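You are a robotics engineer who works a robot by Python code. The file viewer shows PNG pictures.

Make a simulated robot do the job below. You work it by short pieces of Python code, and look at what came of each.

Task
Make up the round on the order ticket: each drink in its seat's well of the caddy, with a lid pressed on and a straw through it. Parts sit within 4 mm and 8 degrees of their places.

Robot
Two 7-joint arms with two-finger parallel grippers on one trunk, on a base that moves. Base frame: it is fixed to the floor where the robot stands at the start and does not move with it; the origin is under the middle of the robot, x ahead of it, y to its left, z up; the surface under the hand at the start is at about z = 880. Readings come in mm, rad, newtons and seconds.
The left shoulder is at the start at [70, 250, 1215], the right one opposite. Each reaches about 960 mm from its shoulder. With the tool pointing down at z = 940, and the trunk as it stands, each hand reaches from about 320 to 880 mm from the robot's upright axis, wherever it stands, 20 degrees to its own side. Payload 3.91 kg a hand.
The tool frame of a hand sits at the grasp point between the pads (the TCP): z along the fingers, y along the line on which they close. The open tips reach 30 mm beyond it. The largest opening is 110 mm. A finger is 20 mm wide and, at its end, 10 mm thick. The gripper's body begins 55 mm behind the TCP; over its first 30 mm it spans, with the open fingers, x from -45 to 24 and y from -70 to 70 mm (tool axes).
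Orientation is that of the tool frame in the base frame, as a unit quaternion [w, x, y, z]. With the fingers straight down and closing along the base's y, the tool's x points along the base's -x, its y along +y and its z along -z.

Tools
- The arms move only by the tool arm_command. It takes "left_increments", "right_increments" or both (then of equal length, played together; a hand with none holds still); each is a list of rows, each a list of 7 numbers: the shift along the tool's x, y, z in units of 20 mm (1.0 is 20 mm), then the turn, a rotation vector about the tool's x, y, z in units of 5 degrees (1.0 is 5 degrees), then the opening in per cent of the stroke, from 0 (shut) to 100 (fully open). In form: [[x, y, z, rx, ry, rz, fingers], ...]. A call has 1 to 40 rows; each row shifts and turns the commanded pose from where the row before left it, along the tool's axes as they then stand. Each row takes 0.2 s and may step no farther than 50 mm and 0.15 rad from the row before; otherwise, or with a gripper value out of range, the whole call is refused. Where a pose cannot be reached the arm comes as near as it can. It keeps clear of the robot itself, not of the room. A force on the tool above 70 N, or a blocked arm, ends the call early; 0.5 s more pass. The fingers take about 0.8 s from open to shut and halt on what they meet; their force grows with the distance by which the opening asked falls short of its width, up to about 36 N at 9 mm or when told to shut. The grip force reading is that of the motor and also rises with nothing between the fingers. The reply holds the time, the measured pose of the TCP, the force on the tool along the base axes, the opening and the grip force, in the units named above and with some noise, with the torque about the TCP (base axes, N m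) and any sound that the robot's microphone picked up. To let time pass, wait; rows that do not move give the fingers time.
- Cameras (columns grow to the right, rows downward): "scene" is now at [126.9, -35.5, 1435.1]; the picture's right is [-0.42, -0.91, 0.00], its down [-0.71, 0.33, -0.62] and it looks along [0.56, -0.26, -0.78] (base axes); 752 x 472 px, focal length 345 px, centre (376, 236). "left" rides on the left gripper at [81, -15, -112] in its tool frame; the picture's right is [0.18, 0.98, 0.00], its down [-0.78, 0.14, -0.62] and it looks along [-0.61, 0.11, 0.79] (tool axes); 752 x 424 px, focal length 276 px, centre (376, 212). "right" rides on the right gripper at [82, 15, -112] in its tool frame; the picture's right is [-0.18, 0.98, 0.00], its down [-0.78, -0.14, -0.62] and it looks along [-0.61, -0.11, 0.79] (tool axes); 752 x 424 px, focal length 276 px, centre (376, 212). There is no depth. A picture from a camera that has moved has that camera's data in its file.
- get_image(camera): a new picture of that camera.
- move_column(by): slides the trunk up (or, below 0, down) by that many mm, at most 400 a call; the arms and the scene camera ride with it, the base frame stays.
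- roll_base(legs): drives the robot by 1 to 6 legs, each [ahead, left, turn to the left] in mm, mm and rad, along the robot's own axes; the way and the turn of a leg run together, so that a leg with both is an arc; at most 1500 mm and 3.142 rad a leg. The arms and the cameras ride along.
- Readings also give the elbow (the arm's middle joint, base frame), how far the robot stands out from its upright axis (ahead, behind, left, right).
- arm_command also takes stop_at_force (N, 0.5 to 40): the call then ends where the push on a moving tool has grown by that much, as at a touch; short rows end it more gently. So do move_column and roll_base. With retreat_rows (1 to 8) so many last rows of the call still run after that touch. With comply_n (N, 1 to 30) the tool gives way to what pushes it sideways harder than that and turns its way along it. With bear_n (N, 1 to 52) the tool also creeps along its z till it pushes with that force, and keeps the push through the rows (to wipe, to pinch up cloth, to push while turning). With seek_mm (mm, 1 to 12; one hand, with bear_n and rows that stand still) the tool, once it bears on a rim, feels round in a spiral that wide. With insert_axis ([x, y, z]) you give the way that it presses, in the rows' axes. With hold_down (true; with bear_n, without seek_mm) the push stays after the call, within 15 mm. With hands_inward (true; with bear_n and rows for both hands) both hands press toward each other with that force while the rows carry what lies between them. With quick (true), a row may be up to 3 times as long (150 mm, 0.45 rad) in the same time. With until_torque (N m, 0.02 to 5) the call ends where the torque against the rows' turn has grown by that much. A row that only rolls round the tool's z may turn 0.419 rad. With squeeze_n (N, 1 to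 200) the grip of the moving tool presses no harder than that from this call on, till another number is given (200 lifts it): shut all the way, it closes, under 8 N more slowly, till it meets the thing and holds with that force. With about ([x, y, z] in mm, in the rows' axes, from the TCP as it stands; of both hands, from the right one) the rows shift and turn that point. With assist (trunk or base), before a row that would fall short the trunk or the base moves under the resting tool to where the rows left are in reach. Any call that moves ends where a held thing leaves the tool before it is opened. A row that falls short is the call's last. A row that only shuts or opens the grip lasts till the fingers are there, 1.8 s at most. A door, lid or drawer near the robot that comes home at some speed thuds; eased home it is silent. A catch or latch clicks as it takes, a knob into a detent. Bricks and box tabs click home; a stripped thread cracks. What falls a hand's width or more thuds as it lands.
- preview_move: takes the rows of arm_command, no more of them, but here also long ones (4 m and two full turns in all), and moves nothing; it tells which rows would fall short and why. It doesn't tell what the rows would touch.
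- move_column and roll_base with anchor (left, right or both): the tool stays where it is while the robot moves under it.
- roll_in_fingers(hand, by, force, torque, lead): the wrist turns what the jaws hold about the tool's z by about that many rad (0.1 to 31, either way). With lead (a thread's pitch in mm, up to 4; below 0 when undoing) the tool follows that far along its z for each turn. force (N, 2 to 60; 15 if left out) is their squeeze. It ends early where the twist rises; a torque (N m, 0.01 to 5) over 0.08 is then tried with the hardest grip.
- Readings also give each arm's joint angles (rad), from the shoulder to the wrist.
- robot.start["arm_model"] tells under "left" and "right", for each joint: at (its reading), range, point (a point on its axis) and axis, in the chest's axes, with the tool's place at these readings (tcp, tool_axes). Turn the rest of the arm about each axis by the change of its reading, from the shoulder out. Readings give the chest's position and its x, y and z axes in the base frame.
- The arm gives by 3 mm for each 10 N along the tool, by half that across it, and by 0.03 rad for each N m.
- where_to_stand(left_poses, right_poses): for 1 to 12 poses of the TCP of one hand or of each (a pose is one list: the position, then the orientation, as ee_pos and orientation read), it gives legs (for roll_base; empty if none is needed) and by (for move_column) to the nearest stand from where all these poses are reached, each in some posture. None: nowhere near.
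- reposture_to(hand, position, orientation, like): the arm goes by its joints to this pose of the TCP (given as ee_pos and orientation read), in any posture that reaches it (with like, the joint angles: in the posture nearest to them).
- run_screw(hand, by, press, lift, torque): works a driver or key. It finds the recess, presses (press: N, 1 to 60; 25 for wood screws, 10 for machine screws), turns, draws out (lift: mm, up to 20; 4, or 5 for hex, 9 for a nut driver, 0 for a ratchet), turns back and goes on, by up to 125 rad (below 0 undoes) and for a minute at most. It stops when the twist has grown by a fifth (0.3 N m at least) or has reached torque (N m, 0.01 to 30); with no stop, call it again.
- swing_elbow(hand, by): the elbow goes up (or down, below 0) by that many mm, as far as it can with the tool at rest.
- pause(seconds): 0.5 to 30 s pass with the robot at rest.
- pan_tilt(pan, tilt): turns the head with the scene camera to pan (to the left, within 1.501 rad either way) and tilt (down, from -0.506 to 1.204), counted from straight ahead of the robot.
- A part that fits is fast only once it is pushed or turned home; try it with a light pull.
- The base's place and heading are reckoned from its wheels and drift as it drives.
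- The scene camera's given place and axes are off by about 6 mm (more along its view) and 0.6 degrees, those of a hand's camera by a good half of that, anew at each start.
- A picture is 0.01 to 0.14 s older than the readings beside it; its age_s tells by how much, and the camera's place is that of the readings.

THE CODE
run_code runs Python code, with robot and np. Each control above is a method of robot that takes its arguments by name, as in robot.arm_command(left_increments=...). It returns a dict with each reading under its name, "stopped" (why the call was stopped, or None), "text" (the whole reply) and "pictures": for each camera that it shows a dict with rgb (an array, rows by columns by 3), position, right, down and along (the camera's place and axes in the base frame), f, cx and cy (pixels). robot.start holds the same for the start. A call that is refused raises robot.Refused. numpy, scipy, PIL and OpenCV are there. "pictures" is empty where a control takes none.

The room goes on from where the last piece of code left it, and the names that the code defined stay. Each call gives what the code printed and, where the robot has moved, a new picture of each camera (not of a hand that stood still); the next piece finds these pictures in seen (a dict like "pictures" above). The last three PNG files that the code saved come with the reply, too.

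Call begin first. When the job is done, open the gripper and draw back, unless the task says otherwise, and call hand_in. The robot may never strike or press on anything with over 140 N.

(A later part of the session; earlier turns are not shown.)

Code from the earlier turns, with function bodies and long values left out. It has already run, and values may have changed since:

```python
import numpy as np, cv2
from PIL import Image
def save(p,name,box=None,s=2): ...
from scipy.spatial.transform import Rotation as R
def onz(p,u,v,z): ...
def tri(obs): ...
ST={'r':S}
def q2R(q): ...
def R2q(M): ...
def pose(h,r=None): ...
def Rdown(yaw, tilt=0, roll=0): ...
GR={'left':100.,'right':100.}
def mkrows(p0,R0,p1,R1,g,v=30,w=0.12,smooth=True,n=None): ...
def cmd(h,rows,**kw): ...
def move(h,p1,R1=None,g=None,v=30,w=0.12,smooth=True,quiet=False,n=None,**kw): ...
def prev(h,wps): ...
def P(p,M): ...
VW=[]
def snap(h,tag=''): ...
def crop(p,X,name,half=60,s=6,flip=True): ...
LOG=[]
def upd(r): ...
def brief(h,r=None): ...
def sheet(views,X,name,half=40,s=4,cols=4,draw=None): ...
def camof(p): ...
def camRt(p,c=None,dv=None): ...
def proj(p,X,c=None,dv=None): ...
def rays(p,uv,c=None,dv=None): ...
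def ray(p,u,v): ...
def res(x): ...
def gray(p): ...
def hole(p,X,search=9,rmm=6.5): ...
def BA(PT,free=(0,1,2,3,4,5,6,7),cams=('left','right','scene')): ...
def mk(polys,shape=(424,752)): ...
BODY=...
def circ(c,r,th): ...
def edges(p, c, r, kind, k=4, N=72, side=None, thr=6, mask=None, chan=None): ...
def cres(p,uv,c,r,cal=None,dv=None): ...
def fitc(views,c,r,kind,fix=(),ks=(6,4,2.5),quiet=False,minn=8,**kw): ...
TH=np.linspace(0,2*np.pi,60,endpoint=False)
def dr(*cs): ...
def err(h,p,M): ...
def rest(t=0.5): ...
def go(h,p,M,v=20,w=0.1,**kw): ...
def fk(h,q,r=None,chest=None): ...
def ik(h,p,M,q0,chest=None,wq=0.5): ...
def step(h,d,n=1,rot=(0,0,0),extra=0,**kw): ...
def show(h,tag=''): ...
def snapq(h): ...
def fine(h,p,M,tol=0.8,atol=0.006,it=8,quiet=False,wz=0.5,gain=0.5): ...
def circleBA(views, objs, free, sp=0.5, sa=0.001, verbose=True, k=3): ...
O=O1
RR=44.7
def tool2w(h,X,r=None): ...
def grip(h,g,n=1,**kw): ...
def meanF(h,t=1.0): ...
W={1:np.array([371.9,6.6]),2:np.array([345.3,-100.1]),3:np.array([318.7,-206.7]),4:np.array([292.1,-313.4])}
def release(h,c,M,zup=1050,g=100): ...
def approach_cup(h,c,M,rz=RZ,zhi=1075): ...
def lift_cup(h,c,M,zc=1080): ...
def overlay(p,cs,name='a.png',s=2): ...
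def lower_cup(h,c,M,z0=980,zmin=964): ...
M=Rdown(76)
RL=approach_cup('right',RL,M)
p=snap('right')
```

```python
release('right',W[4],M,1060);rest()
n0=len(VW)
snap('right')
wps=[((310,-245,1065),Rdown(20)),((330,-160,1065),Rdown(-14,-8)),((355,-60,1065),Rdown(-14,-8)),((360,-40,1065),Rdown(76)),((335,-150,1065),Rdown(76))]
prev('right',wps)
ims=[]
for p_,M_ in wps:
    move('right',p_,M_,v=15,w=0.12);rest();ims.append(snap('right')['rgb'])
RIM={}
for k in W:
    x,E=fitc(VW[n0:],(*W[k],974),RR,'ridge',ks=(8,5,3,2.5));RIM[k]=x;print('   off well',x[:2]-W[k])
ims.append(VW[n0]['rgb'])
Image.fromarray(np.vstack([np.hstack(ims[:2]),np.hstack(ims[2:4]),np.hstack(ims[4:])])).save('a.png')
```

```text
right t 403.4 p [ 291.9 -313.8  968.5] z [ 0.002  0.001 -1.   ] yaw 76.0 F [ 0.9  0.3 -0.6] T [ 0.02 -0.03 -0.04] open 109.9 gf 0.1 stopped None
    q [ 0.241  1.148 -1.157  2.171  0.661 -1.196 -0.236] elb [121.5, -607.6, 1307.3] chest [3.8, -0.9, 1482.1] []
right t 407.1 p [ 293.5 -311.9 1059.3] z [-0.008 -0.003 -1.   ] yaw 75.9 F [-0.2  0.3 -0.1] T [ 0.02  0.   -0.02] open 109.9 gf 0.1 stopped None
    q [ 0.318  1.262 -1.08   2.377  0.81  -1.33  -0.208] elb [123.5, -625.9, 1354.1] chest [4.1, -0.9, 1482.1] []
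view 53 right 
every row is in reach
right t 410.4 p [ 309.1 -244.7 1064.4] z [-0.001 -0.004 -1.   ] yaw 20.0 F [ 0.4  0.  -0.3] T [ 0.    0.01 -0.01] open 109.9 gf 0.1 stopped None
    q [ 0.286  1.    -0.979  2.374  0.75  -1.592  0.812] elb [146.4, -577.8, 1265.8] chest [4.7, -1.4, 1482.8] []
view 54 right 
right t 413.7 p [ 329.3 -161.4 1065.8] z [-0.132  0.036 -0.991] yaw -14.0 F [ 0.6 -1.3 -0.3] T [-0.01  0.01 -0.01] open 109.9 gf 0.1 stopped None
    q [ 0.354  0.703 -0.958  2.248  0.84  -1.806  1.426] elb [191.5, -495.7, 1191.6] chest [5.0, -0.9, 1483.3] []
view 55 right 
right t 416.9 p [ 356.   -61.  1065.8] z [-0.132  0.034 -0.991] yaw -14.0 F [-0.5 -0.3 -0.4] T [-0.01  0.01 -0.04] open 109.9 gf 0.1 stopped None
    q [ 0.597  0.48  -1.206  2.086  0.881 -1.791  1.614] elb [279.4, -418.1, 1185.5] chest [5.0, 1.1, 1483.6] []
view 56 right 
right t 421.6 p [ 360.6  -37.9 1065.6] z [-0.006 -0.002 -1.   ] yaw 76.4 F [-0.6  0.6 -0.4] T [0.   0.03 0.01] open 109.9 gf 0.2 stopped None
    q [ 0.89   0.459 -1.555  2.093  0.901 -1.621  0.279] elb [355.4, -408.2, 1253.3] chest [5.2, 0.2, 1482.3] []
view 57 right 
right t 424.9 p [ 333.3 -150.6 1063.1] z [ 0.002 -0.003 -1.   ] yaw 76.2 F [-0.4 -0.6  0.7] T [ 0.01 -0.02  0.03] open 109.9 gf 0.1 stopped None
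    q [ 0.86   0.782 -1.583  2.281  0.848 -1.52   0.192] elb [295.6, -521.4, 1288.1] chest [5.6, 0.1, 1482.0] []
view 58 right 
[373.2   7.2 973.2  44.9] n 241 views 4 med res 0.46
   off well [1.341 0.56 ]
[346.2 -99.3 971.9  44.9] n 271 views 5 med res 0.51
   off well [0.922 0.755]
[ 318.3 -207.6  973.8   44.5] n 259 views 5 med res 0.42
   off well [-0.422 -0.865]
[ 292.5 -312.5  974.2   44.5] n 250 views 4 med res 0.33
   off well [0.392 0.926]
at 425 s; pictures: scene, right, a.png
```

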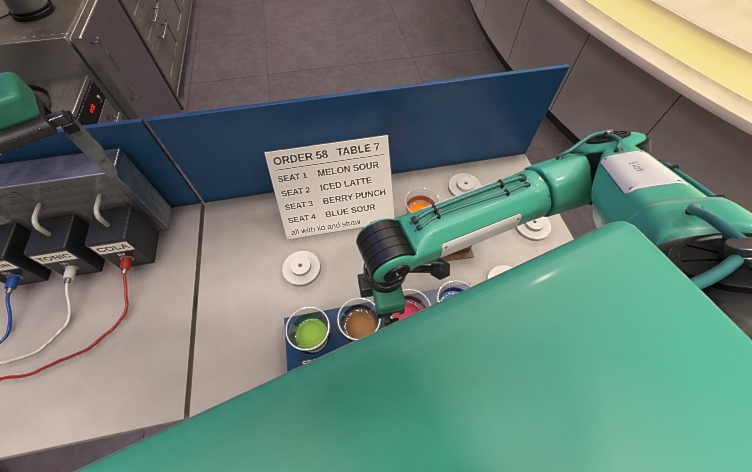

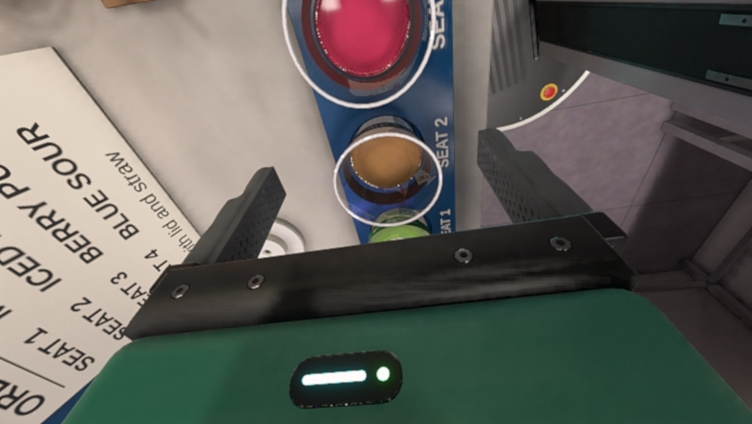

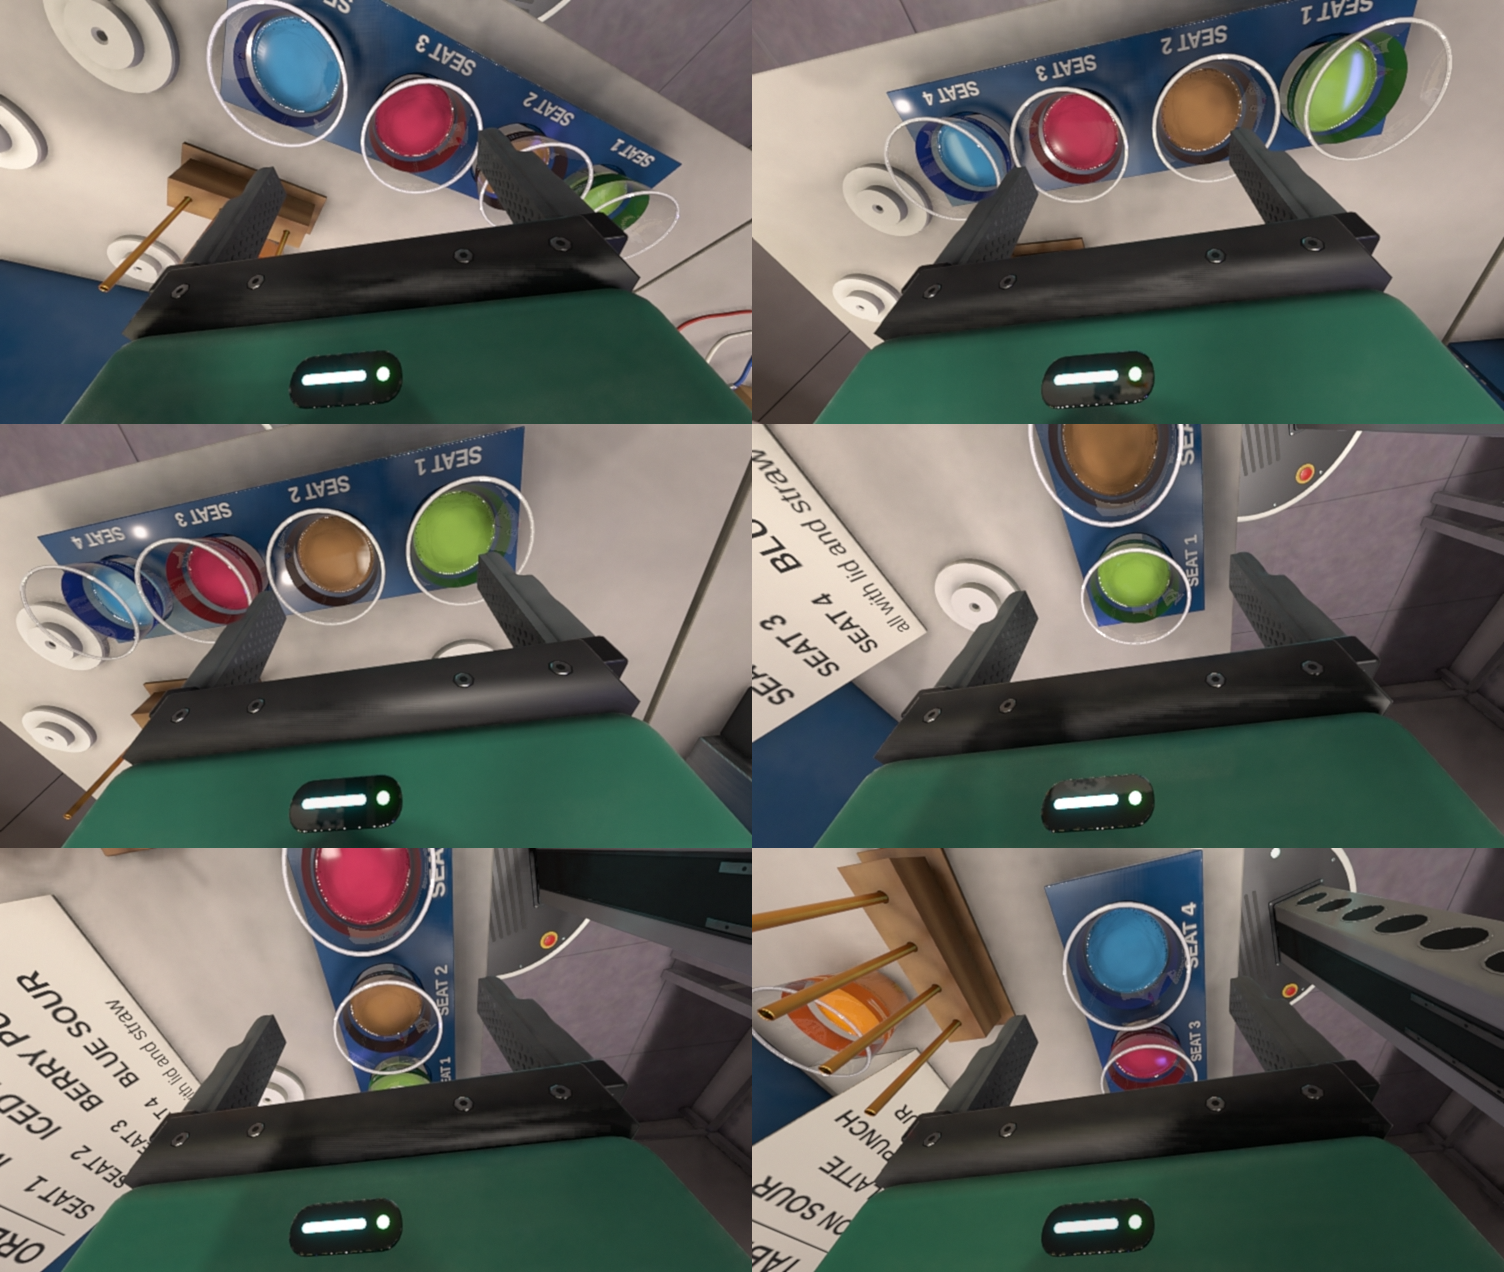

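```python
def fmask(p,o):
    h=p['cam'];pe,Me=p['ee'];polys=[BODY[h]]
    for sg in(-1,1):
        for (z0,z1,t,wx) in((30,5,11,11),(5,-55,22,13)):
            X=np.array([(x,sg*(o/2-0.5+y),z) for x in(-wx,wx) for y in(0,t) for z in(z0,z1)])
            uv=proj(p,pe+X@Me.T)
            polys.append(cv2.convexHull(uv.astype(np.float32)).reshape(-1,2).round().astype(int))
    return mk(polys)
def look(h,tag='',t=0.5):
    rest(t);p=snap(h,tag);p['mask']=fmask(p,ST['r'][h+'_opening']);p['open']=ST['r'][h+'_opening'];return p
KZ,DZ=903.8,891.8
def fitlid(p,c,dz,quiet=False,ks=(6,4,2.5)):
    a,Ea=fitc([p],(*c,dz),48.1,'in',fix=(2,3),ks=ks,thr=3,quiet=quiet)
    b,Eb=fitc([p],(*a[:2],dz+12),25,'in',fix=(2,3),ks=(4,2.5),thr=3,quiet=quiet)
    return (a[:2]+b[:2])/2,a,b
def approach_lid(h,c,M):
    c=np.array(c,float)
    p=look(h);c1,a,b=fitlid(p,c,DZ)
    assert np.linalg.norm(c1-c)<4 and np.linalg.norm(a[:2]-b[:2])<2
    c=(c+c1)/2
    move(h,(*c,945),M,g=62,v=10,quiet=True);fine(h,(*c,945),M,tol=1,it=4)
    p=look(h);c1,a,b=fitlid(p,c,DZ)
    assert np.linalg.norm(c1-c)<4
    c=(c+c1)/2
    r=move(h,(*c,928),M,v=4,smooth=False,stop_at_force=4,quiet=True)
    fine(h,(*c,927),M,tol=0.8,it=5)
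    brief(h)
    return c
M=Rdown(76);LA=O['dA'][:2]
prev('right',[((*LA,1065),M),((*LA,922),M),((*LA,1065),M),((*W[1],1065),M),((*W[1],1000),M)])
move('right',(*LA,1065),M,v=20)
move('right',(*LA,1010),M,v=15)
LA=approach_lid('right',LA,M)
```

```text
every row is in reach
right t 430.3 p [ 558.8  -26.  1066.3] z [ 0.003  0.002 -1.   ] yaw 75.6 F [-0.5  0.1 -0.8] T [-0.03 -0.04  0.02] open 109.9 gf 0.0 stopped None
    q [ 1.051  0.342 -1.45   1.559  1.079 -1.497 -0.119] elb [405.6, -367.8, 1293.7] chest [5.3, 1.4, 1481.0] []
right t 431.9 p [ 556.7  -24.9 1011.6] z [-0.001  0.002 -1.   ] yaw 76.4 F [ 0.4 -0.2  0.7] T [-0.02  0.    0.01] open 109.9 gf 0.0 stopped None
    q [ 0.997  0.314 -1.497  1.461  1.035 -1.403 -0.161] elb [392.8, -355.9, 1272.5] chest [5.2, 1.4, 1481.3] []
view 59 right 
[557.5 -24.8 891.8  48.1] n 72 views 1 med res 0.24
[557.4 -24.9 903.8  25. ] n 72 views 1 med res 0.12
fine 1 err [0.3 0.4 0.2] [-0.001  0.004  0.001]
view 60 right 
[558.5 -24.2 891.8  48.1] n 53 views 1 med res 0.27
[558.4 -24.2 903.8  25. ] n 72 views 1 med res 0.20
fine 4 err [ 0.  -0.1 -0.7] [0.    0.003 0.001]
right t 439.4 p [558.1 -24.6 927.7] z [ 0.003 -0.    -1.   ] yaw 75.9 F [ 0.9  0.1 -0.6] T [ 0.02  0.01 -0.01] open 67.5 gf 0.0 stopped None
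    q [ 0.902  0.25  -1.527  1.265  0.967 -1.272 -0.229] elb [380.2, -328.6, 1240.7] chest [5.1, 1.5, 1481.3] []
at 439 s; pictures: scene, right
```

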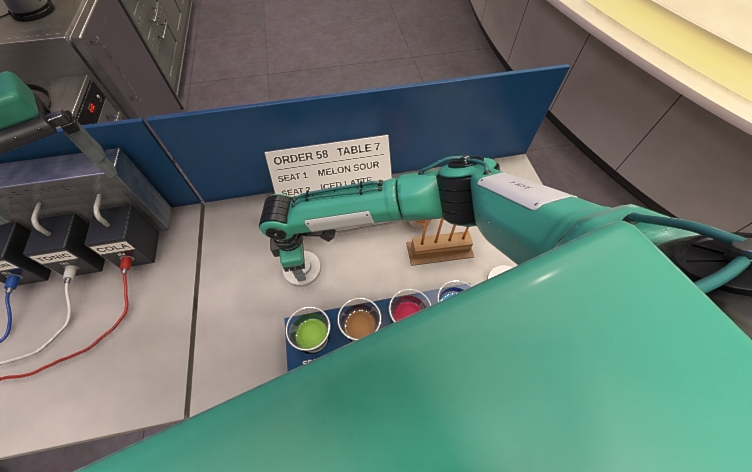

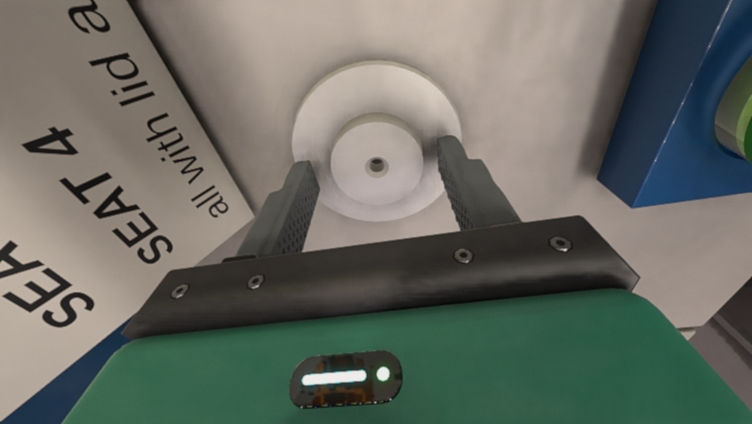

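```python
def touch_down(h,c,M,zmin,dF=1.5,dz=1.5,gain=0.3,verbose=True):
    F0=meanF(h,0.6)
    while pose(h)[0][2]>zmin:
        e,_=err(h,(*c,0),M)
        r=step(h,(gain*e[0],gain*e[1],-dz));F=meanF(h,0.5)
        if verbose: print(pose(h)[0],F)
        if F[2]-F0[2]>dF: return True
    return False
print(touch_down('right',LA,M,916))
```

```text
[559.7 -23.2 927.4] [-0.15  0.06  0.21]
[557.  -24.4 925. ] [0.28 0.59 0.15]
[558.4 -27.  924.5] [ 0.13 -0.03  0.23]
[559.3 -23.8 922.2] [-0.1   0.37  0.06]
[556.6 -24.8 921.7] [ 0.23 -0.05  0.16]
[557.  -24.8 921.6] [-1.03 -0.43  1.9 ]
True
at 446 s; pictures: scene, right
```

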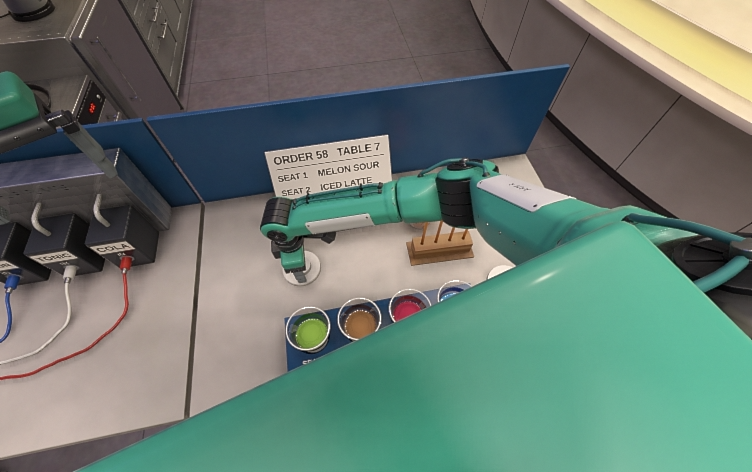

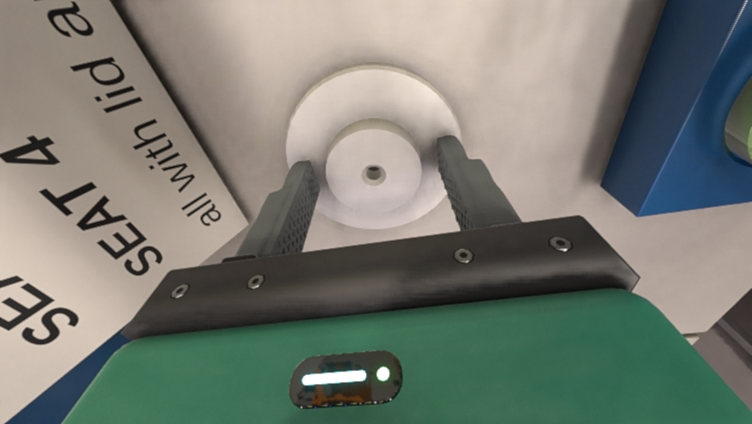

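```python
def lid_in_hand(h,p=None):
    p=p or look(h)
    pe,Me=p['ee']
    c=pe+Me@[0,0,30]
    cc,a,b=fitlid(p,c[:2],c[2],quiet=True,ks=(5,3,2.5))
    a2,_=fitc([p],a[:3],48.1,'in',fix=(3,),ks=(3,2.5),thr=3,quiet=True)
    b2,_=fitc([p],b[:3],25,'in',fix=(3,),ks=(3,2.5),thr=3,quiet=True)
    f=lambda x:np.round((x[:3]-pe)@Me,1)
    print('in tool: disc',f(a),'knob',f(b),'free z: disc',f(a2),'knob',f(b2))
    return (f(a)+f(b))[:2]/2
grip('right',50,2)
grip('right',0,3,squeeze_n=20)
print(meanF('right',0.6))
move('right',(*LA,945),M,v=6)
offA=lid_in_hand('right')
move('right',(*LA,1060),M,v=15)
offA=lid_in_hand('right')
save(VW[-1],'a.png',(240,30,520,260),4)
```

```text
right t 446.9 p [558.3 -23.4 921.7] z [-0.    -0.003 -1.   ] yaw 75.9 F [ 0.6 -1.7  2.8] T [-0.02 -0.01 -0.02] open 55.3 gf 0.2 stopped None
    q [ 0.894  0.241 -1.527  1.248  0.963 -1.264 -0.236] elb [377.3, -324.7, 1237.8] chest [5.0, 2.1, 1482.0] []
right t 448.0 p [558.3 -23.1 921.7] z [ 0.002  0.001 -1.   ] yaw 75.9 F [0.7 0.7 1.4] T [ 0.   -0.09  0.02] open 50.0 gf 20.9 stopped None
    q [ 0.901  0.243 -1.543  1.248  0.974 -1.251 -0.232] elb [378.4, -324.4, 1238.9] chest [6.3, 1.1, 1482.3] []
[0.22 0.32 3.01]
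right t 450.1 p [558.5 -24.5 942.7] z [-0.002 -0.001 -1.   ] yaw 75.9 F [-1.1 -0.1 -1. ] T [-0.01  0.    0.01] open 50.0 gf 20.9 stopped None
    q [ 0.922  0.265 -1.529  1.307  0.984 -1.293 -0.211] elb [381.2, -336.0, 1249.1] chest [6.4, 0.9, 1482.3] []
view 61 right 
in tool: disc [ 0.3  0.1 30. ] knob [ 0.3  0.1 18. ] free z: disc [ 0.4  0.1 29.6] knob [ 0.9  0.3 16.5]
right t 453.3 p [ 557.8  -25.  1060.8] z [ 0.002  0.001 -1.   ] yaw 75.9 F [-0.2  0.2 -0.5] T [0. 0. 0.] open 50.0 gf 21.2 stopped None
    q [ 1.047  0.335 -1.461  1.543  1.077 -1.487 -0.124] elb [403.4, -363.5, 1293.6] chest [6.5, 0.8, 1482.3] []
view 62 right 
in tool: disc [-1.2 -1.4 30. ] knob [-1.1 -1.4 18. ] free z: disc [-1.1 -1.4 29.8] knob [-0.7 -1.3 16.7]
at 454 s; pictures: scene, right, a.png
```

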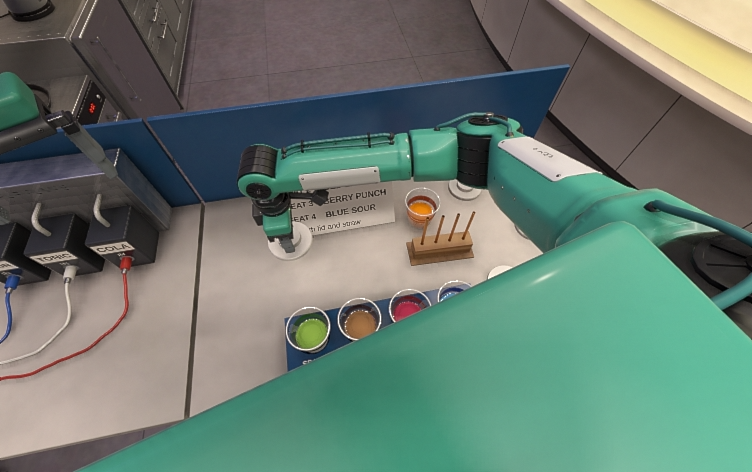

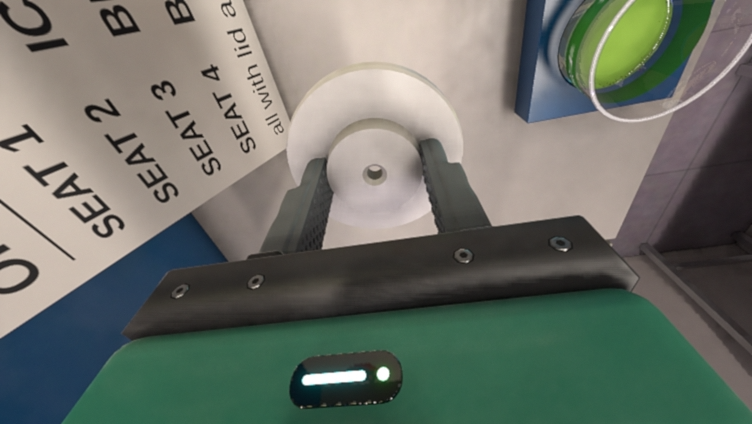

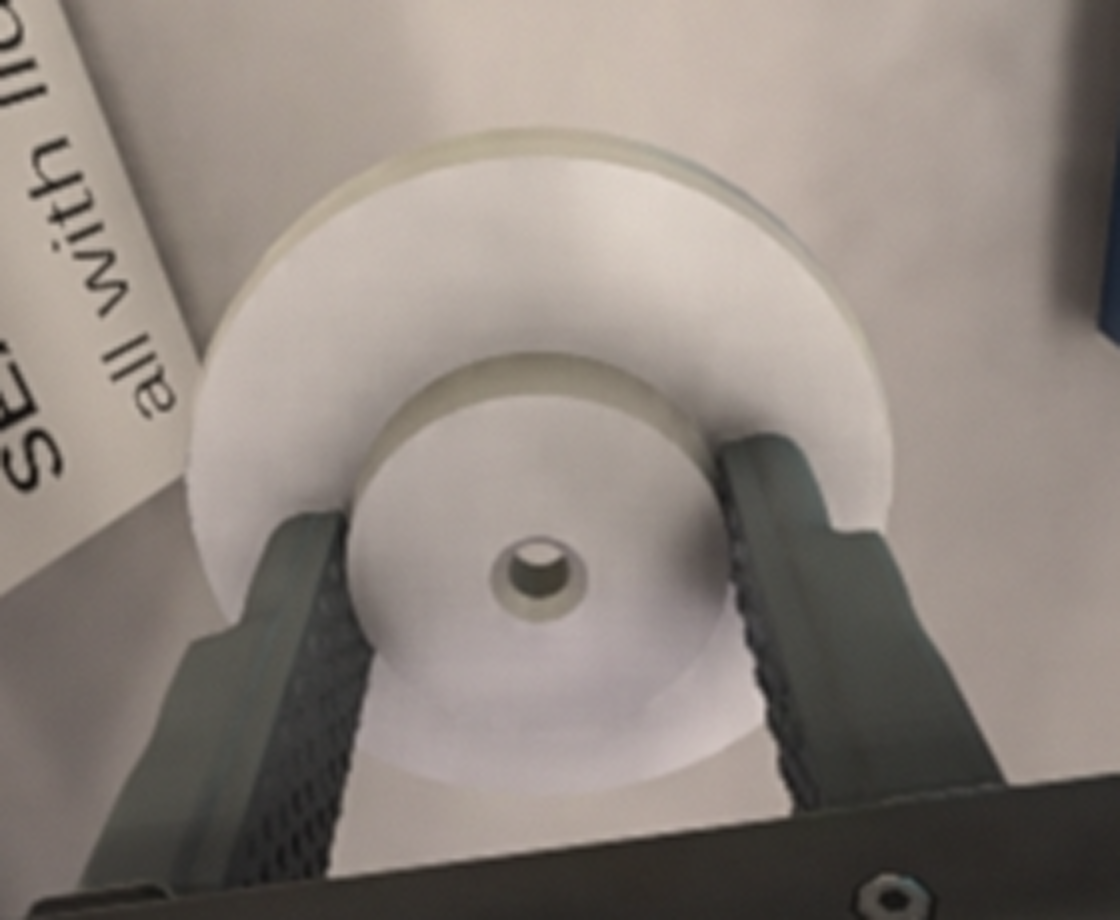

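```python
for p in VW[-2:]:
    pe,Me=p['ee'];print(hole(p,pe+Me@[0,0,18],rmm=7), (p['position']-pe)@Me, p['along']@Me)
d=VW[-1]['rgb'].astype(int)-VW[-2]['rgb']
Image.fromarray(np.hstack([VW[-2]['rgb'][50:240,270:480],VW[-1]['rgb'][50:240,270:480]])).resize((1680,760),Image.BICUBIC).save('a.png')
REL={}
for h in('left','right'):
    A=np.array([np.r_[(p['position']-p['ee'][0])@p['ee'][1],R.from_matrix(p['ee'][1].T@camRt(p,np.zeros(11))[1]).as_rotvec()] for p in VW if p['cam']==h])
    print(h,A.mean(0),np.round(A.std(0),4));REL[h]=A.mean(0)
    print(np.round(A[-8:,:3],1))
```

```text
(np.float64(374.29039011794265), np.float64(173.2486565705911)) [  81.813   14.665 -112.   ] [-0.604 -0.109  0.789]
(np.float64(374.29145185431565), np.float64(174.03716946615666)) [  80.43    13.259 -111.8  ] [-0.605 -0.11   0.789]
left [  81.012  -15.186 -111.708   -0.551   -0.46     1.337] [0.878 0.912 0.792 0.002 0.001 0.002]
[[  81.1  -14.3 -112. ]
 [  82.   -15.9 -112.2]
 [  80.5  -16.2 -111.4]
 [  82.6  -16.5 -113.1]
 [  79.7  -14.9 -113. ]
 [  80.1  -14.4 -111.8]
 [  80.9  -15.8 -111.1]
 [  80.3  -16.8 -110.2]]
right [  81.228   14.528 -111.873   -0.482   -0.577    1.678] [0.873 0.986 0.635 0.001 0.002 0.001]
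[[  81.9   15.4 -112.8]
 [  81.3   16.6 -112.2]
 [  82.9   14.4 -111.4]
 [  82.6   14.6 -112. ]
 [  81.3   13.6 -111. ]
 [  79.9   14.2 -112. ]
 [  81.8   14.7 -112. ]
 [  80.4   13.3 -111.8]]
at 454 s; pictures: a.png
```

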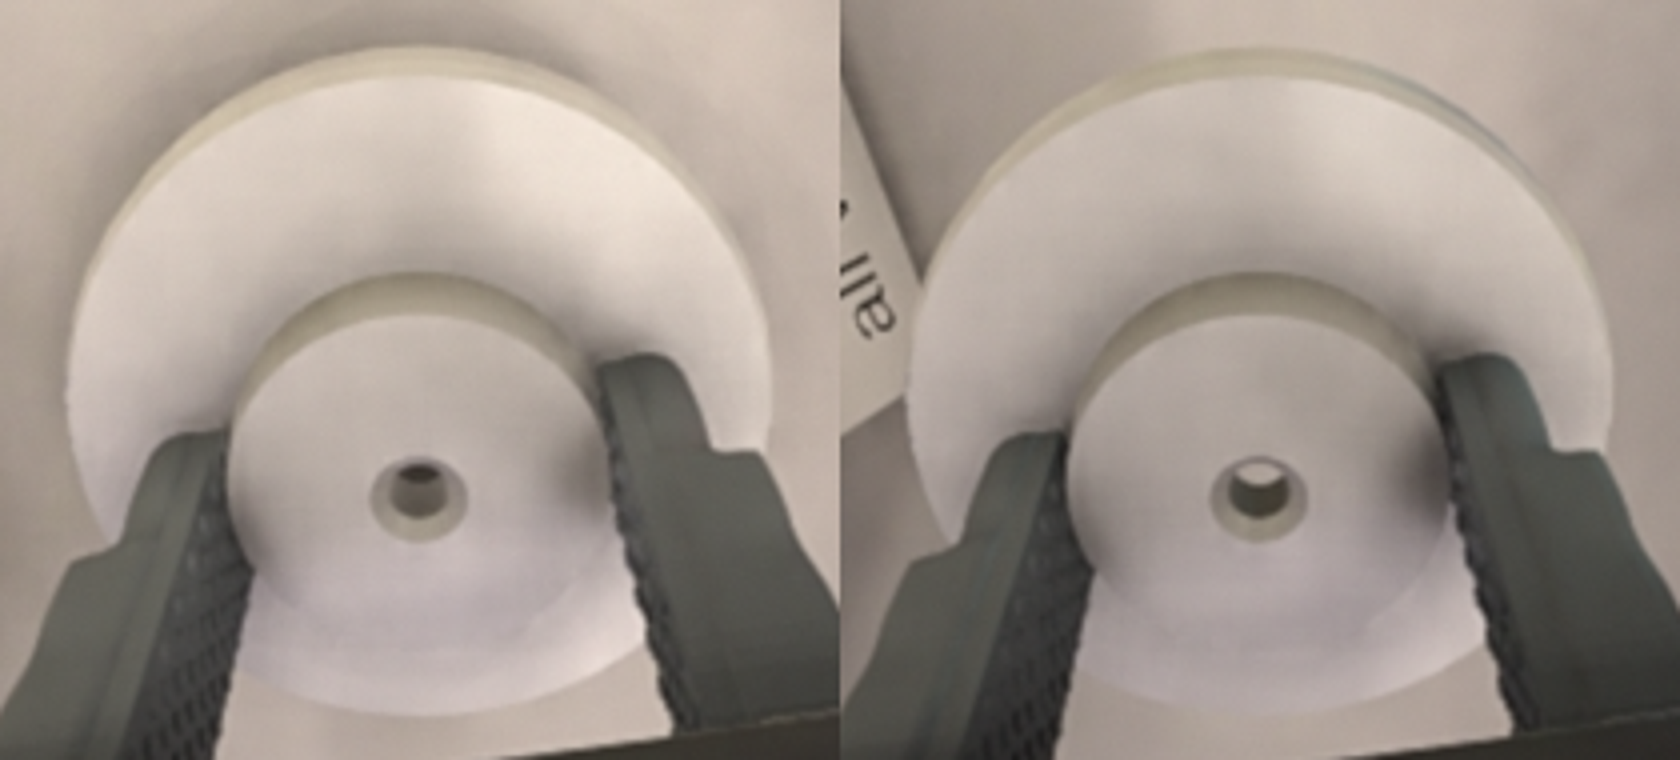

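```python
def tool_from_cam(p):
    h=p['cam'];Mc=camRt(p,np.zeros(11))[1];Mt=Mc@R.from_rotvec(REL[h][3:]).as_matrix().T
    return np.array(p['position'])-Mt@REL[h][:3],Mt
def look(h,tag='',t=0.5,keep=True):
    rest(t);p=snapq(h);p['tag']=tag;p['ee_read']=p['ee'];p['ee']=tool_from_cam(p)
    p['open']=ST['r'][h+'_opening'];p['mask']=fmask(p,p['open'])
    if keep: VW.append(p)
    return p
def addmask_lid(p,off):
    pe,Me=p['ee'];pts=[]
    for z,r_ in((30,49),(42,49),(18,26)):
        X=np.stack([off[0]+r_*np.cos(TH),off[1]+r_*np.sin(TH),z+0*TH],1);pts.append(proj(p,pe+X@Me.T))
    hull=cv2.convexHull(np.vstack(pts).astype(np.float32)).reshape(-1,2).round().astype(int)
    m=np.zeros((424,752),np.uint8);cv2.fillPoly(m,[hull],1)
    p['mask']=p['mask']|(m>0)
offA=lid_in_hand('right',look('right'))
C=RIM[1][:2].copy();RZ2=973.6
move('right',(*C,1060),M,v=18)
print(ST['r']['pictures'].keys())
def rim_rel(h,c,off,p=None,quiet=False):
    p=p or look(h);addmask_lid(p,off)
    x,E=fitc([p],(*c,RZ2),RR,'ridge',fix=(2,3),ks=(5,3,2.5),quiet=True,N=144)
    pe,Me=p['ee'];L=pe+Me@[off[0],off[1],38]
    if not quiet: print('rim',np.round(x[:2],1),'n',len(E[0][1]) if E else 0,'lid',np.round(L,1),'need',np.round(x[:2]-L[:2],1),'read-cam',np.round(p['ee_read'][0]-pe,1),'tilt',np.round(Me[:2,2],4))
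    return x[:2]-L[:2],x,p
for d in [(0,0,0),(1,0,0),(1,0,0),(-1,0,0),(-1,0,0),(0,1,0),(0,1,0),(0,-1,0),(0,-1,0)]:
    step('right',d);rim_rel('right',C,offA)
```

```text
in tool: disc [-0.4 -0.1 30. ] knob [-0.4 -0.1 18. ] free z: disc [-0.3 -0.  29.7] knob [ 0.1  0.  16.8]
right t 457.9 p [ 372.7    6.1 1061. ] z [ 0.002  0.001 -1.   ] yaw 75.9 F [ 1.2  0.6 -0.5] T [-0.01 -0.02  0.01] open 49.9 gf 20.6 stopped None
    q [ 0.913  0.34  -1.569  1.986  0.911 -1.616  0.304] elb [375.8, -365.5, 1250.0] chest [4.6, 2.3, 1483.2] []
dict_keys([])
no edges
rim [373.2   7.2] n 0 lid [ 372.2    6.6 1022.2] need [1.1 0.6] read-cam [ 0.7 -0.1  0.8] tilt [-0.001 -0.   ]
no edges
rim [373.2   7.2] n 0 lid [ 372.8    6.  1023.8] need [0.5 1.1] read-cam [ 1.3 -0.2 -0.5] tilt [-0.002 -0.   ]
no edges
rim [373.2   7.2] n 0 lid [ 375.1    5.6 1021.7] need [-1.9  1.5] read-cam [-0.3 -0.3  1.2] tilt [-0.001 -0.   ]
no edges
rim [373.2   7.2] n 0 lid [ 374.9    4.9 1021.6] need [-1.7  2.2] read-cam [-0.7 -0.2  0.6] tilt [-0.001 -0.002]
no edges
rim [373.2   7.2] n 0 lid [ 374.7    5.3 1021.9] need [-1.5  1.9] read-cam [-0.8  0.9  1. ] tilt [-0.001 -0.002]
rim [372.8   7.1] n 24 lid [ 374.7    7.6 1023.2] need [-1.9 -0.5] read-cam [-0.2 -0.4  0.2] tilt [-0.     0.001]
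rim [371.8   6.7] n 32 lid [ 373.5    9.5 1022.3] need [-1.7 -2.9] read-cam [1.7 0.3 1.2] tilt [-0.002  0.001]
no edges
rim [373.2   7.2] n 0 lid [ 374.7    7.2 1023.1] need [-1.4 -0. ] read-cam [-1.3  0.9 -1. ] tilt [-0.001  0.   ]
no edges
rim [373.2   7.2] n 0 lid [ 373.8    7.2 1022.3] need [-0.5 -0. ] read-cam [-0.5 -0.8  0.2] tilt [-0. -0.]
at 467 s; pictures: scene, right
```

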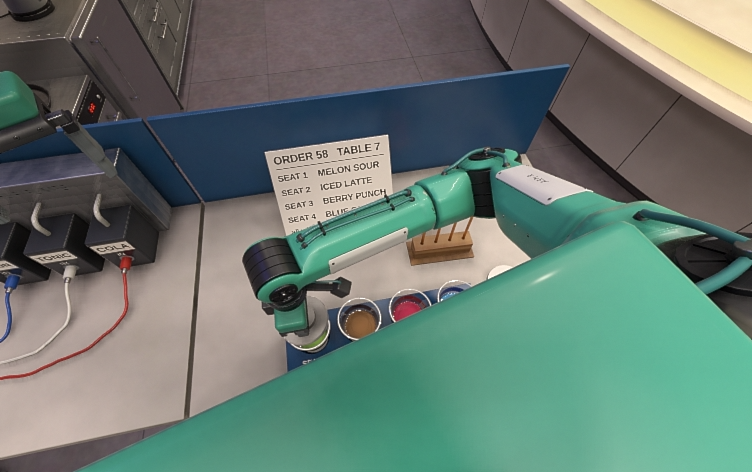

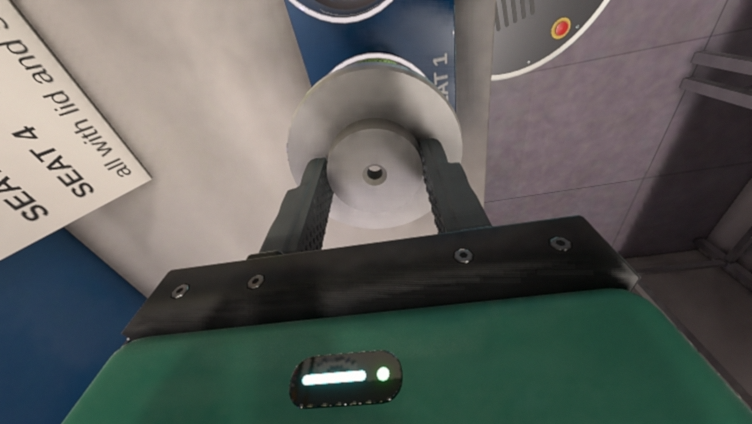

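```python
def fused(h):
    p=snapq(h);pc,Mc=tool_from_cam(p);pr,Mr=pose(h)
    Mf=R.from_rotvec(0.3*R.from_matrix(Mr@Mc.T).as_rotvec()).as_matrix()@Mc
    return 0.7*pc+0.3*pr,Mf
def finec(h,target,M,pt=(0,0,0),tol=0.6,atol=0.005,it=8,wz=0.4,gain=0.6,quiet=False):
    # brings the tool-frame point pt to target
    for i in range(it+1):
        pe,Me=fused(h);X=pe+Me@np.asarray(pt,float)
        e=np.asarray(target,float)-X;a=R.from_matrix(M@Me.T).as_rotvec()
        if (np.linalg.norm(e*[1,1,wz])<tol and np.linalg.norm(a[:2])<atol) or i==it: break
        k=gain if np.linalg.norm(e)<4 else 0.9
        rot=a*(0.6 if np.linalg.norm(a)>atol*0.7 else 0)
        d=e*k-np.cross(rot,X-pe)
        r=step(h,d,rot=rot,n=max(1,int(np.linalg.norm(e)/4)),extra=1)
        if r['stopped']: print(r['stopped']);break
    if not quiet: print('finec',i,'err',np.round(e,1),np.round(a,4))
    return e
def feel(h,c,pt,zmin,dF=1.5,dz=1.5,gain=0.3):
    F0=meanF(h,0.6)
    while True:
        pe,Me=fused(h);X=pe+Me@np.asarray(pt,float);e=np.r_[c,0]-X
        if pe[2]<zmin: return False
        r=step(h,(gain*e[0],gain*e[1],-dz));F=meanF(h,0.5)
        pe,Me=fused(h);X=pe+Me@np.asarray(pt,float)
        print('z %.1f'%pe[2],'off',np.round(X[:2]-c,1),'F',F,'T',ST['r'][h+'_torque'])
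        if np.linalg.norm(F-F0)>dF: return True
ptA=np.r_[offA,38]
move('right',(*C,1028),M,v=8,quiet=True)
finec('right',(*C,1022-38),M,ptA)
print(feel('right',C,ptA,1004,dF=2))
```

```text
finec 8 err [-0.2  0.8 -0.1] [ 0.001 -0.     0.001]
z 1021.0 off [-0.1  0.1] F [ 0.1  -0.31  0.23] T [-0.02, -0.04, 0.0]
z 1018.1 off [ 0.7 -0.6] F [-0.04  0.28  0.41] T [0.02, 0.0, -0.02]
z 1017.7 off [ 0.8 -0.2] F [-0.06  0.43  0.27] T [0.02, 0.03, 0.01]
z 1015.3 off [0.3 1.1] F [-0.07  0.09 -0.12] T [-0.03, 0.03, -0.03]
z 1013.2 off [0.4 0.4] F [ 0.14 -0.01 -0.1 ] T [0.01, 0.0, 0.01]
z 1012.4 off [ 1.1 -0.6] F [ 0.06 -0.17 -0.35] T [-0.02, 0.02, 0.02]
z 1011.4 off [ 0.4 -0.8] F [-0.11  0.11 -0.01] T [0.01, 0.02, 0.02]
z 1010.3 off [-0.1 -0.9] F [-0.3  -0.02  0.13] T [0.03, 0.03, 0.0]
z 1008.4 off [-0.5  1. ] F [ 0.12 -0.01  0.08] T [0.0, -0.01, -0.01]
z 1008.2 off [-1.5 -0.5] F [ 1.15 -0.81  2.34] T [-0.05, -0.04, 0.02]
True
at 484 s; pictures: scene, right
```

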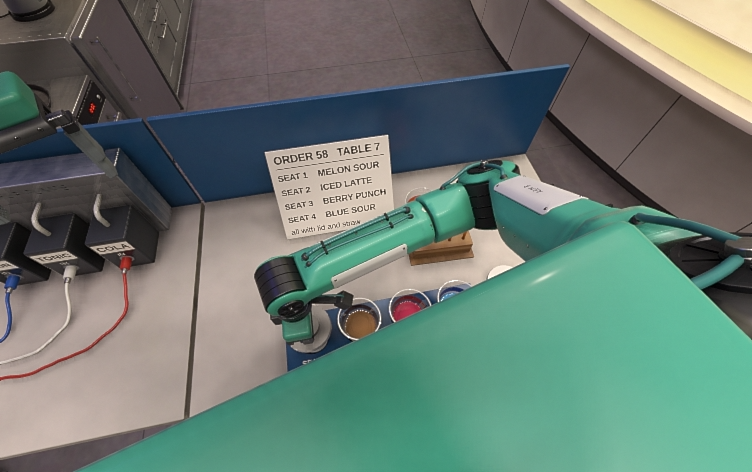

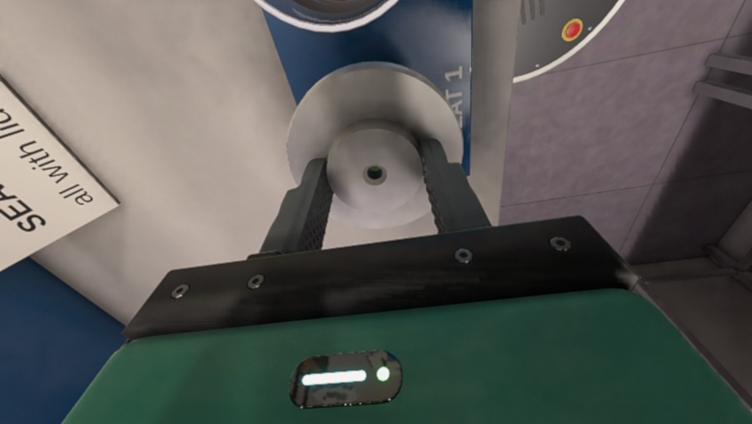

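```python
KNOWN=set(LOG[-1])|set(LOG[-2])|{'left_mean force','right_mean force'}
def extra(r): return {k:v for k,v in r.items() if k not in KNOWN and k!='pictures'}
def press(h,n,rows=8,**kw):
    r=cmd(h,[[0,0,0,0,0,0,GR[h]]]*rows,bear_n=n,**kw)
    pe,Me=fused(h)
    print('bear',n,'p',np.round(pe,1),'F',r.get(h+'_mean force'),r[h+'_wrist_force'],'T',r[h+'_torque'],'tilt',np.round(Me[:2,2],4),'stopped',r['stopped'],extra(r))
    return r
for n in (8,15):
    r=press('right',n)
print(r['text'])
```

```text
bear 8 p [ 371.5    6.4 1008. ] F [1.23, -0.63, 7.25] [1.3, -2.9, 10.7] T [-0.11, 0.03, -0.01] tilt [ 0.002 -0.001] stopped None {}
bear 15 p [ 371.9    7.  1008.1] F [1.11, -1.1, 13.89] [0.4, -1.1, 14.5] T [-0.04, -0.04, -0.05] tilt [0.001 0.002] stopped None {}
clock: 487.6
left_ee_pos: [519.4, 204.4, 1388.6]
left_orientation: [0.0, -0.087, 0.996, -0.004]
left_wrist_force: [-0.3, -0.2, 0.7]
left_mean force: [0.08, -0.1, -0.04]
left_torque: [-0.01, 0.04, 0.0]
left_opening: 110.1
left_grip_force: 0.0
left_joint angles: [1.723, 0.831, -1.491, 1.976, -1.401, 1.698, -1.806]
left_elbow: [350.4, 530.3, 1528.6]
right_ee_pos: [371.6, 6.9, 1008.6]
right_orientation: [0.001, -0.615, 0.789, 0.0]
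right_wrist_force: [0.4, -1.1, 14.5]
right_mean force: [1.11, -1.1, 13.89]
right_torque: [-0.04, -0.04, -0.05]
right_opening: 49.9
right_grip_force: 21.1
right_joint angles: [0.862, 0.337, -1.625, 1.888, 0.838, -1.518, 0.267]
right_elbow: [361.6, -363.1, 1228.2]
right joints allow a turn about the tool's z of: [3.665, -3.665]
trunk travel left (down, up): [-917.0, 23.0]
robot x, y, heading: [-1.9, -1.9, 0.003]
stands out: [571.0, 290.0, 604.0, 425.0]
chest position: [4.3, 0.5, 1480.3]
chest axes: [[1.0, 0.0, -0.003], [0.0, 1.0, -0.0007], [0.003, 0.0007, 1.0]]
head pan, tilt: [-0.435, 1.019]
at 488 s; pictures: scene
```

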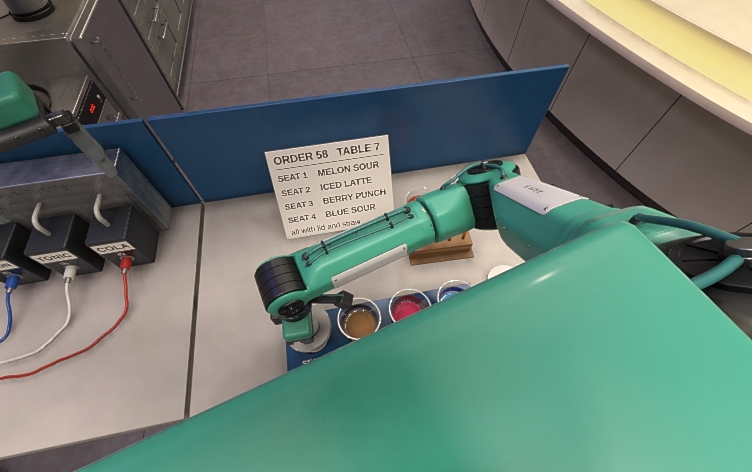

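```python
print(meanF('right',1),fused('right')[0])
for i in range(6):
    step('right',(0,0,1.5));F=meanF('right',1.5);pe,_=fused('right');print(np.round(pe,1),F,extra(ST['r']))
    if pe[2]>1011.5 or F[2]<-4: break
ps=snapq('scene');crop(ps,(*C,950),'a.png',45,10,False);
```

```text
[ 0.83 -0.91 14.22] [ 371.925    7.011 1008.156]
[ 371.9    7.3 1008.2] [ 0.77 -1.91  9.49] {}
[ 372.     7.  1008.2] [-0.08  0.34  7.04] {}
[ 371.9    7.3 1008.3] [ 0.52 -0.87  4.55] {}
[ 372.5    8.  1008.5] [ 0.79 -0.82  2.48] {}
[ 371.8    7.2 1007.8] [ 0.18 -0.03 -0.87] {}
[ 371.6    6.5 1009.3] [ 0.03  0.24 -1.48] {}
at 501 s; pictures: scene, a.png
```

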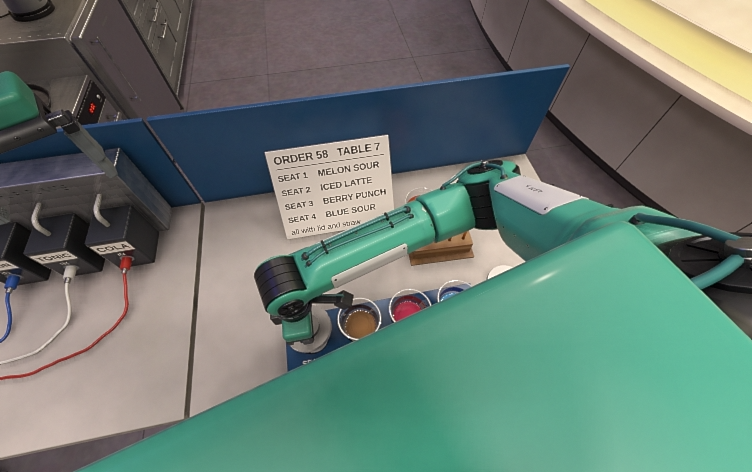

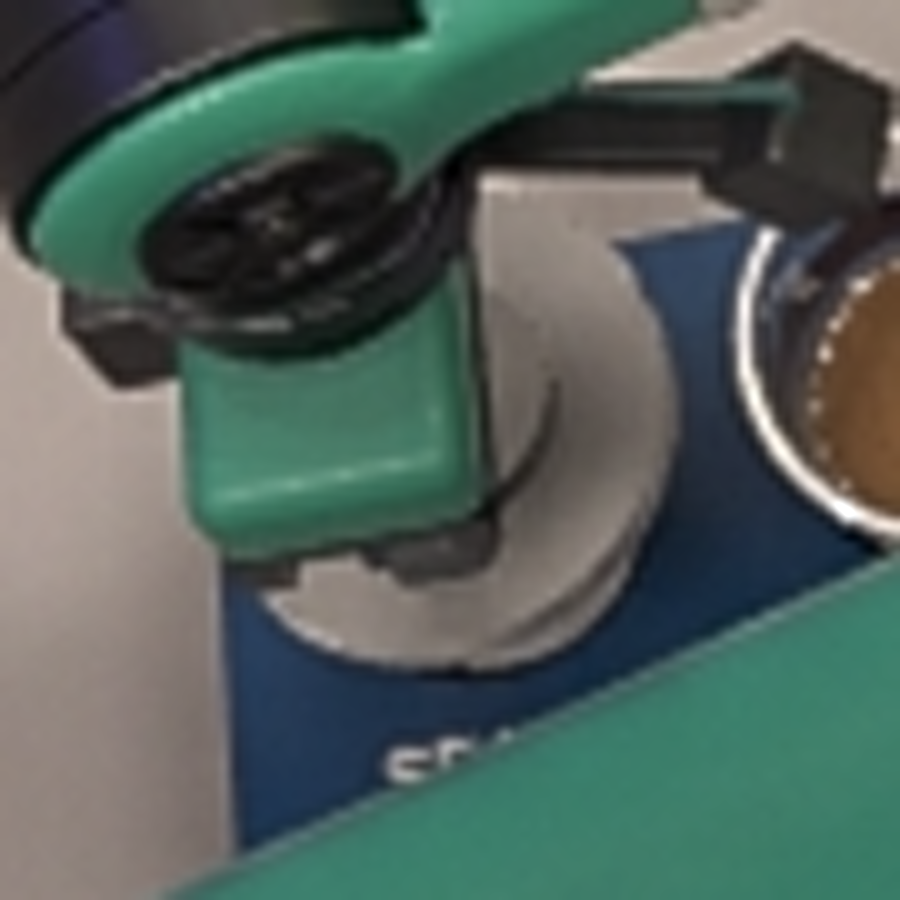

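```python
for i in range(2):
    step('right',(0,0,1.8));F=meanF('right',2);pe,_=fused('right');print(np.round(pe,1),F,extra(ST['r']))
step('right',(0,0,-4),n=3)
r=press('right',10,6);r=press('right',20,8)
```

```text
[ 372.2    6.2 1011.4] [-0.06  0.08 -1.31] {}
[ 373.2    6.7 1013. ] [-0.15 -0.16 -1.37] {}
bear 10 p [ 371.7    5.6 1008.1] F [-1.45, -1.17, 8.19] [-1.7, -1.5, 10.0] T [-0.06, 0.05, -0.02] tilt [-0.001 -0.001] stopped None {}
bear 20 p [ 371.9    5.8 1008. ] F [-2.81, -2.52, 18.74] [-3.5, -2.4, 19.1] T [-0.1, 0.07, 0.0] tilt [-0.  0.] stopped None {}
at 510 s; pictures: scene
```

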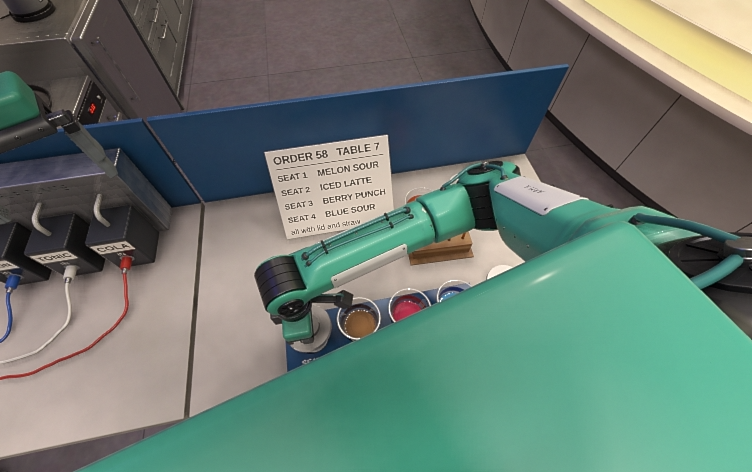

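```python
def unload(h,lim=3):
    for i in range(12):
        F=meanF(h,0.5)
        if F[2]<lim: break
        step(h,(0.15*F[0],0.15*F[1],min(3,max(1,(F[2]-1.5)*0.35))))
    print('unloaded',F,np.round(fused(h)[0],1))
def letgo_lid(h,c,M,z=1075):
    unload(h)
    grip(h,62,3)
    p0=pose(h)[0];move(h,(p0[0],p0[1],p0[2]+25),M,v=8,quiet=True)
    move(h,(*c,z),M,v=15,quiet=True)
    p=look(h)
    cc,a,b=fitlid(p,c,978)
    fitc([p],a[:3],48.1,'in',fix=(3,),ks=(3,2.5),thr=3)
    return cc
LIDS={}
LIDS[1]=letgo_lid('right',C,M);print(LIDS[1]-W[1])
```

```text
unloaded [1.03 1.35 1.84] [ 371.     5.9 1008.3]
right t 513.8 p [ 370.     5.2 1007.6] z [-0.005 -0.006 -1.   ] yaw 75.9 F [-0.3  0.9  2.2] T [ 0.03 -0.02 -0.03] open 68.6 gf 0.0 stopped None
    q [ 0.857  0.337 -1.623  1.892  0.84  -1.529  0.267] elb [358.7, -362.2, 1232.1] chest [4.7, 0.8, 1482.6] []
[371.3   5.1 978.   48.1] n 61 views 1 med res 0.34
[371.3   5.6 990.   25. ] n 67 views 1 med res 0.17
[371.5   5.9 976.8  48.1] n 63 views 1 med res 0.13
[-0.597 -1.254]
at 518 s; pictures: scene, right
```

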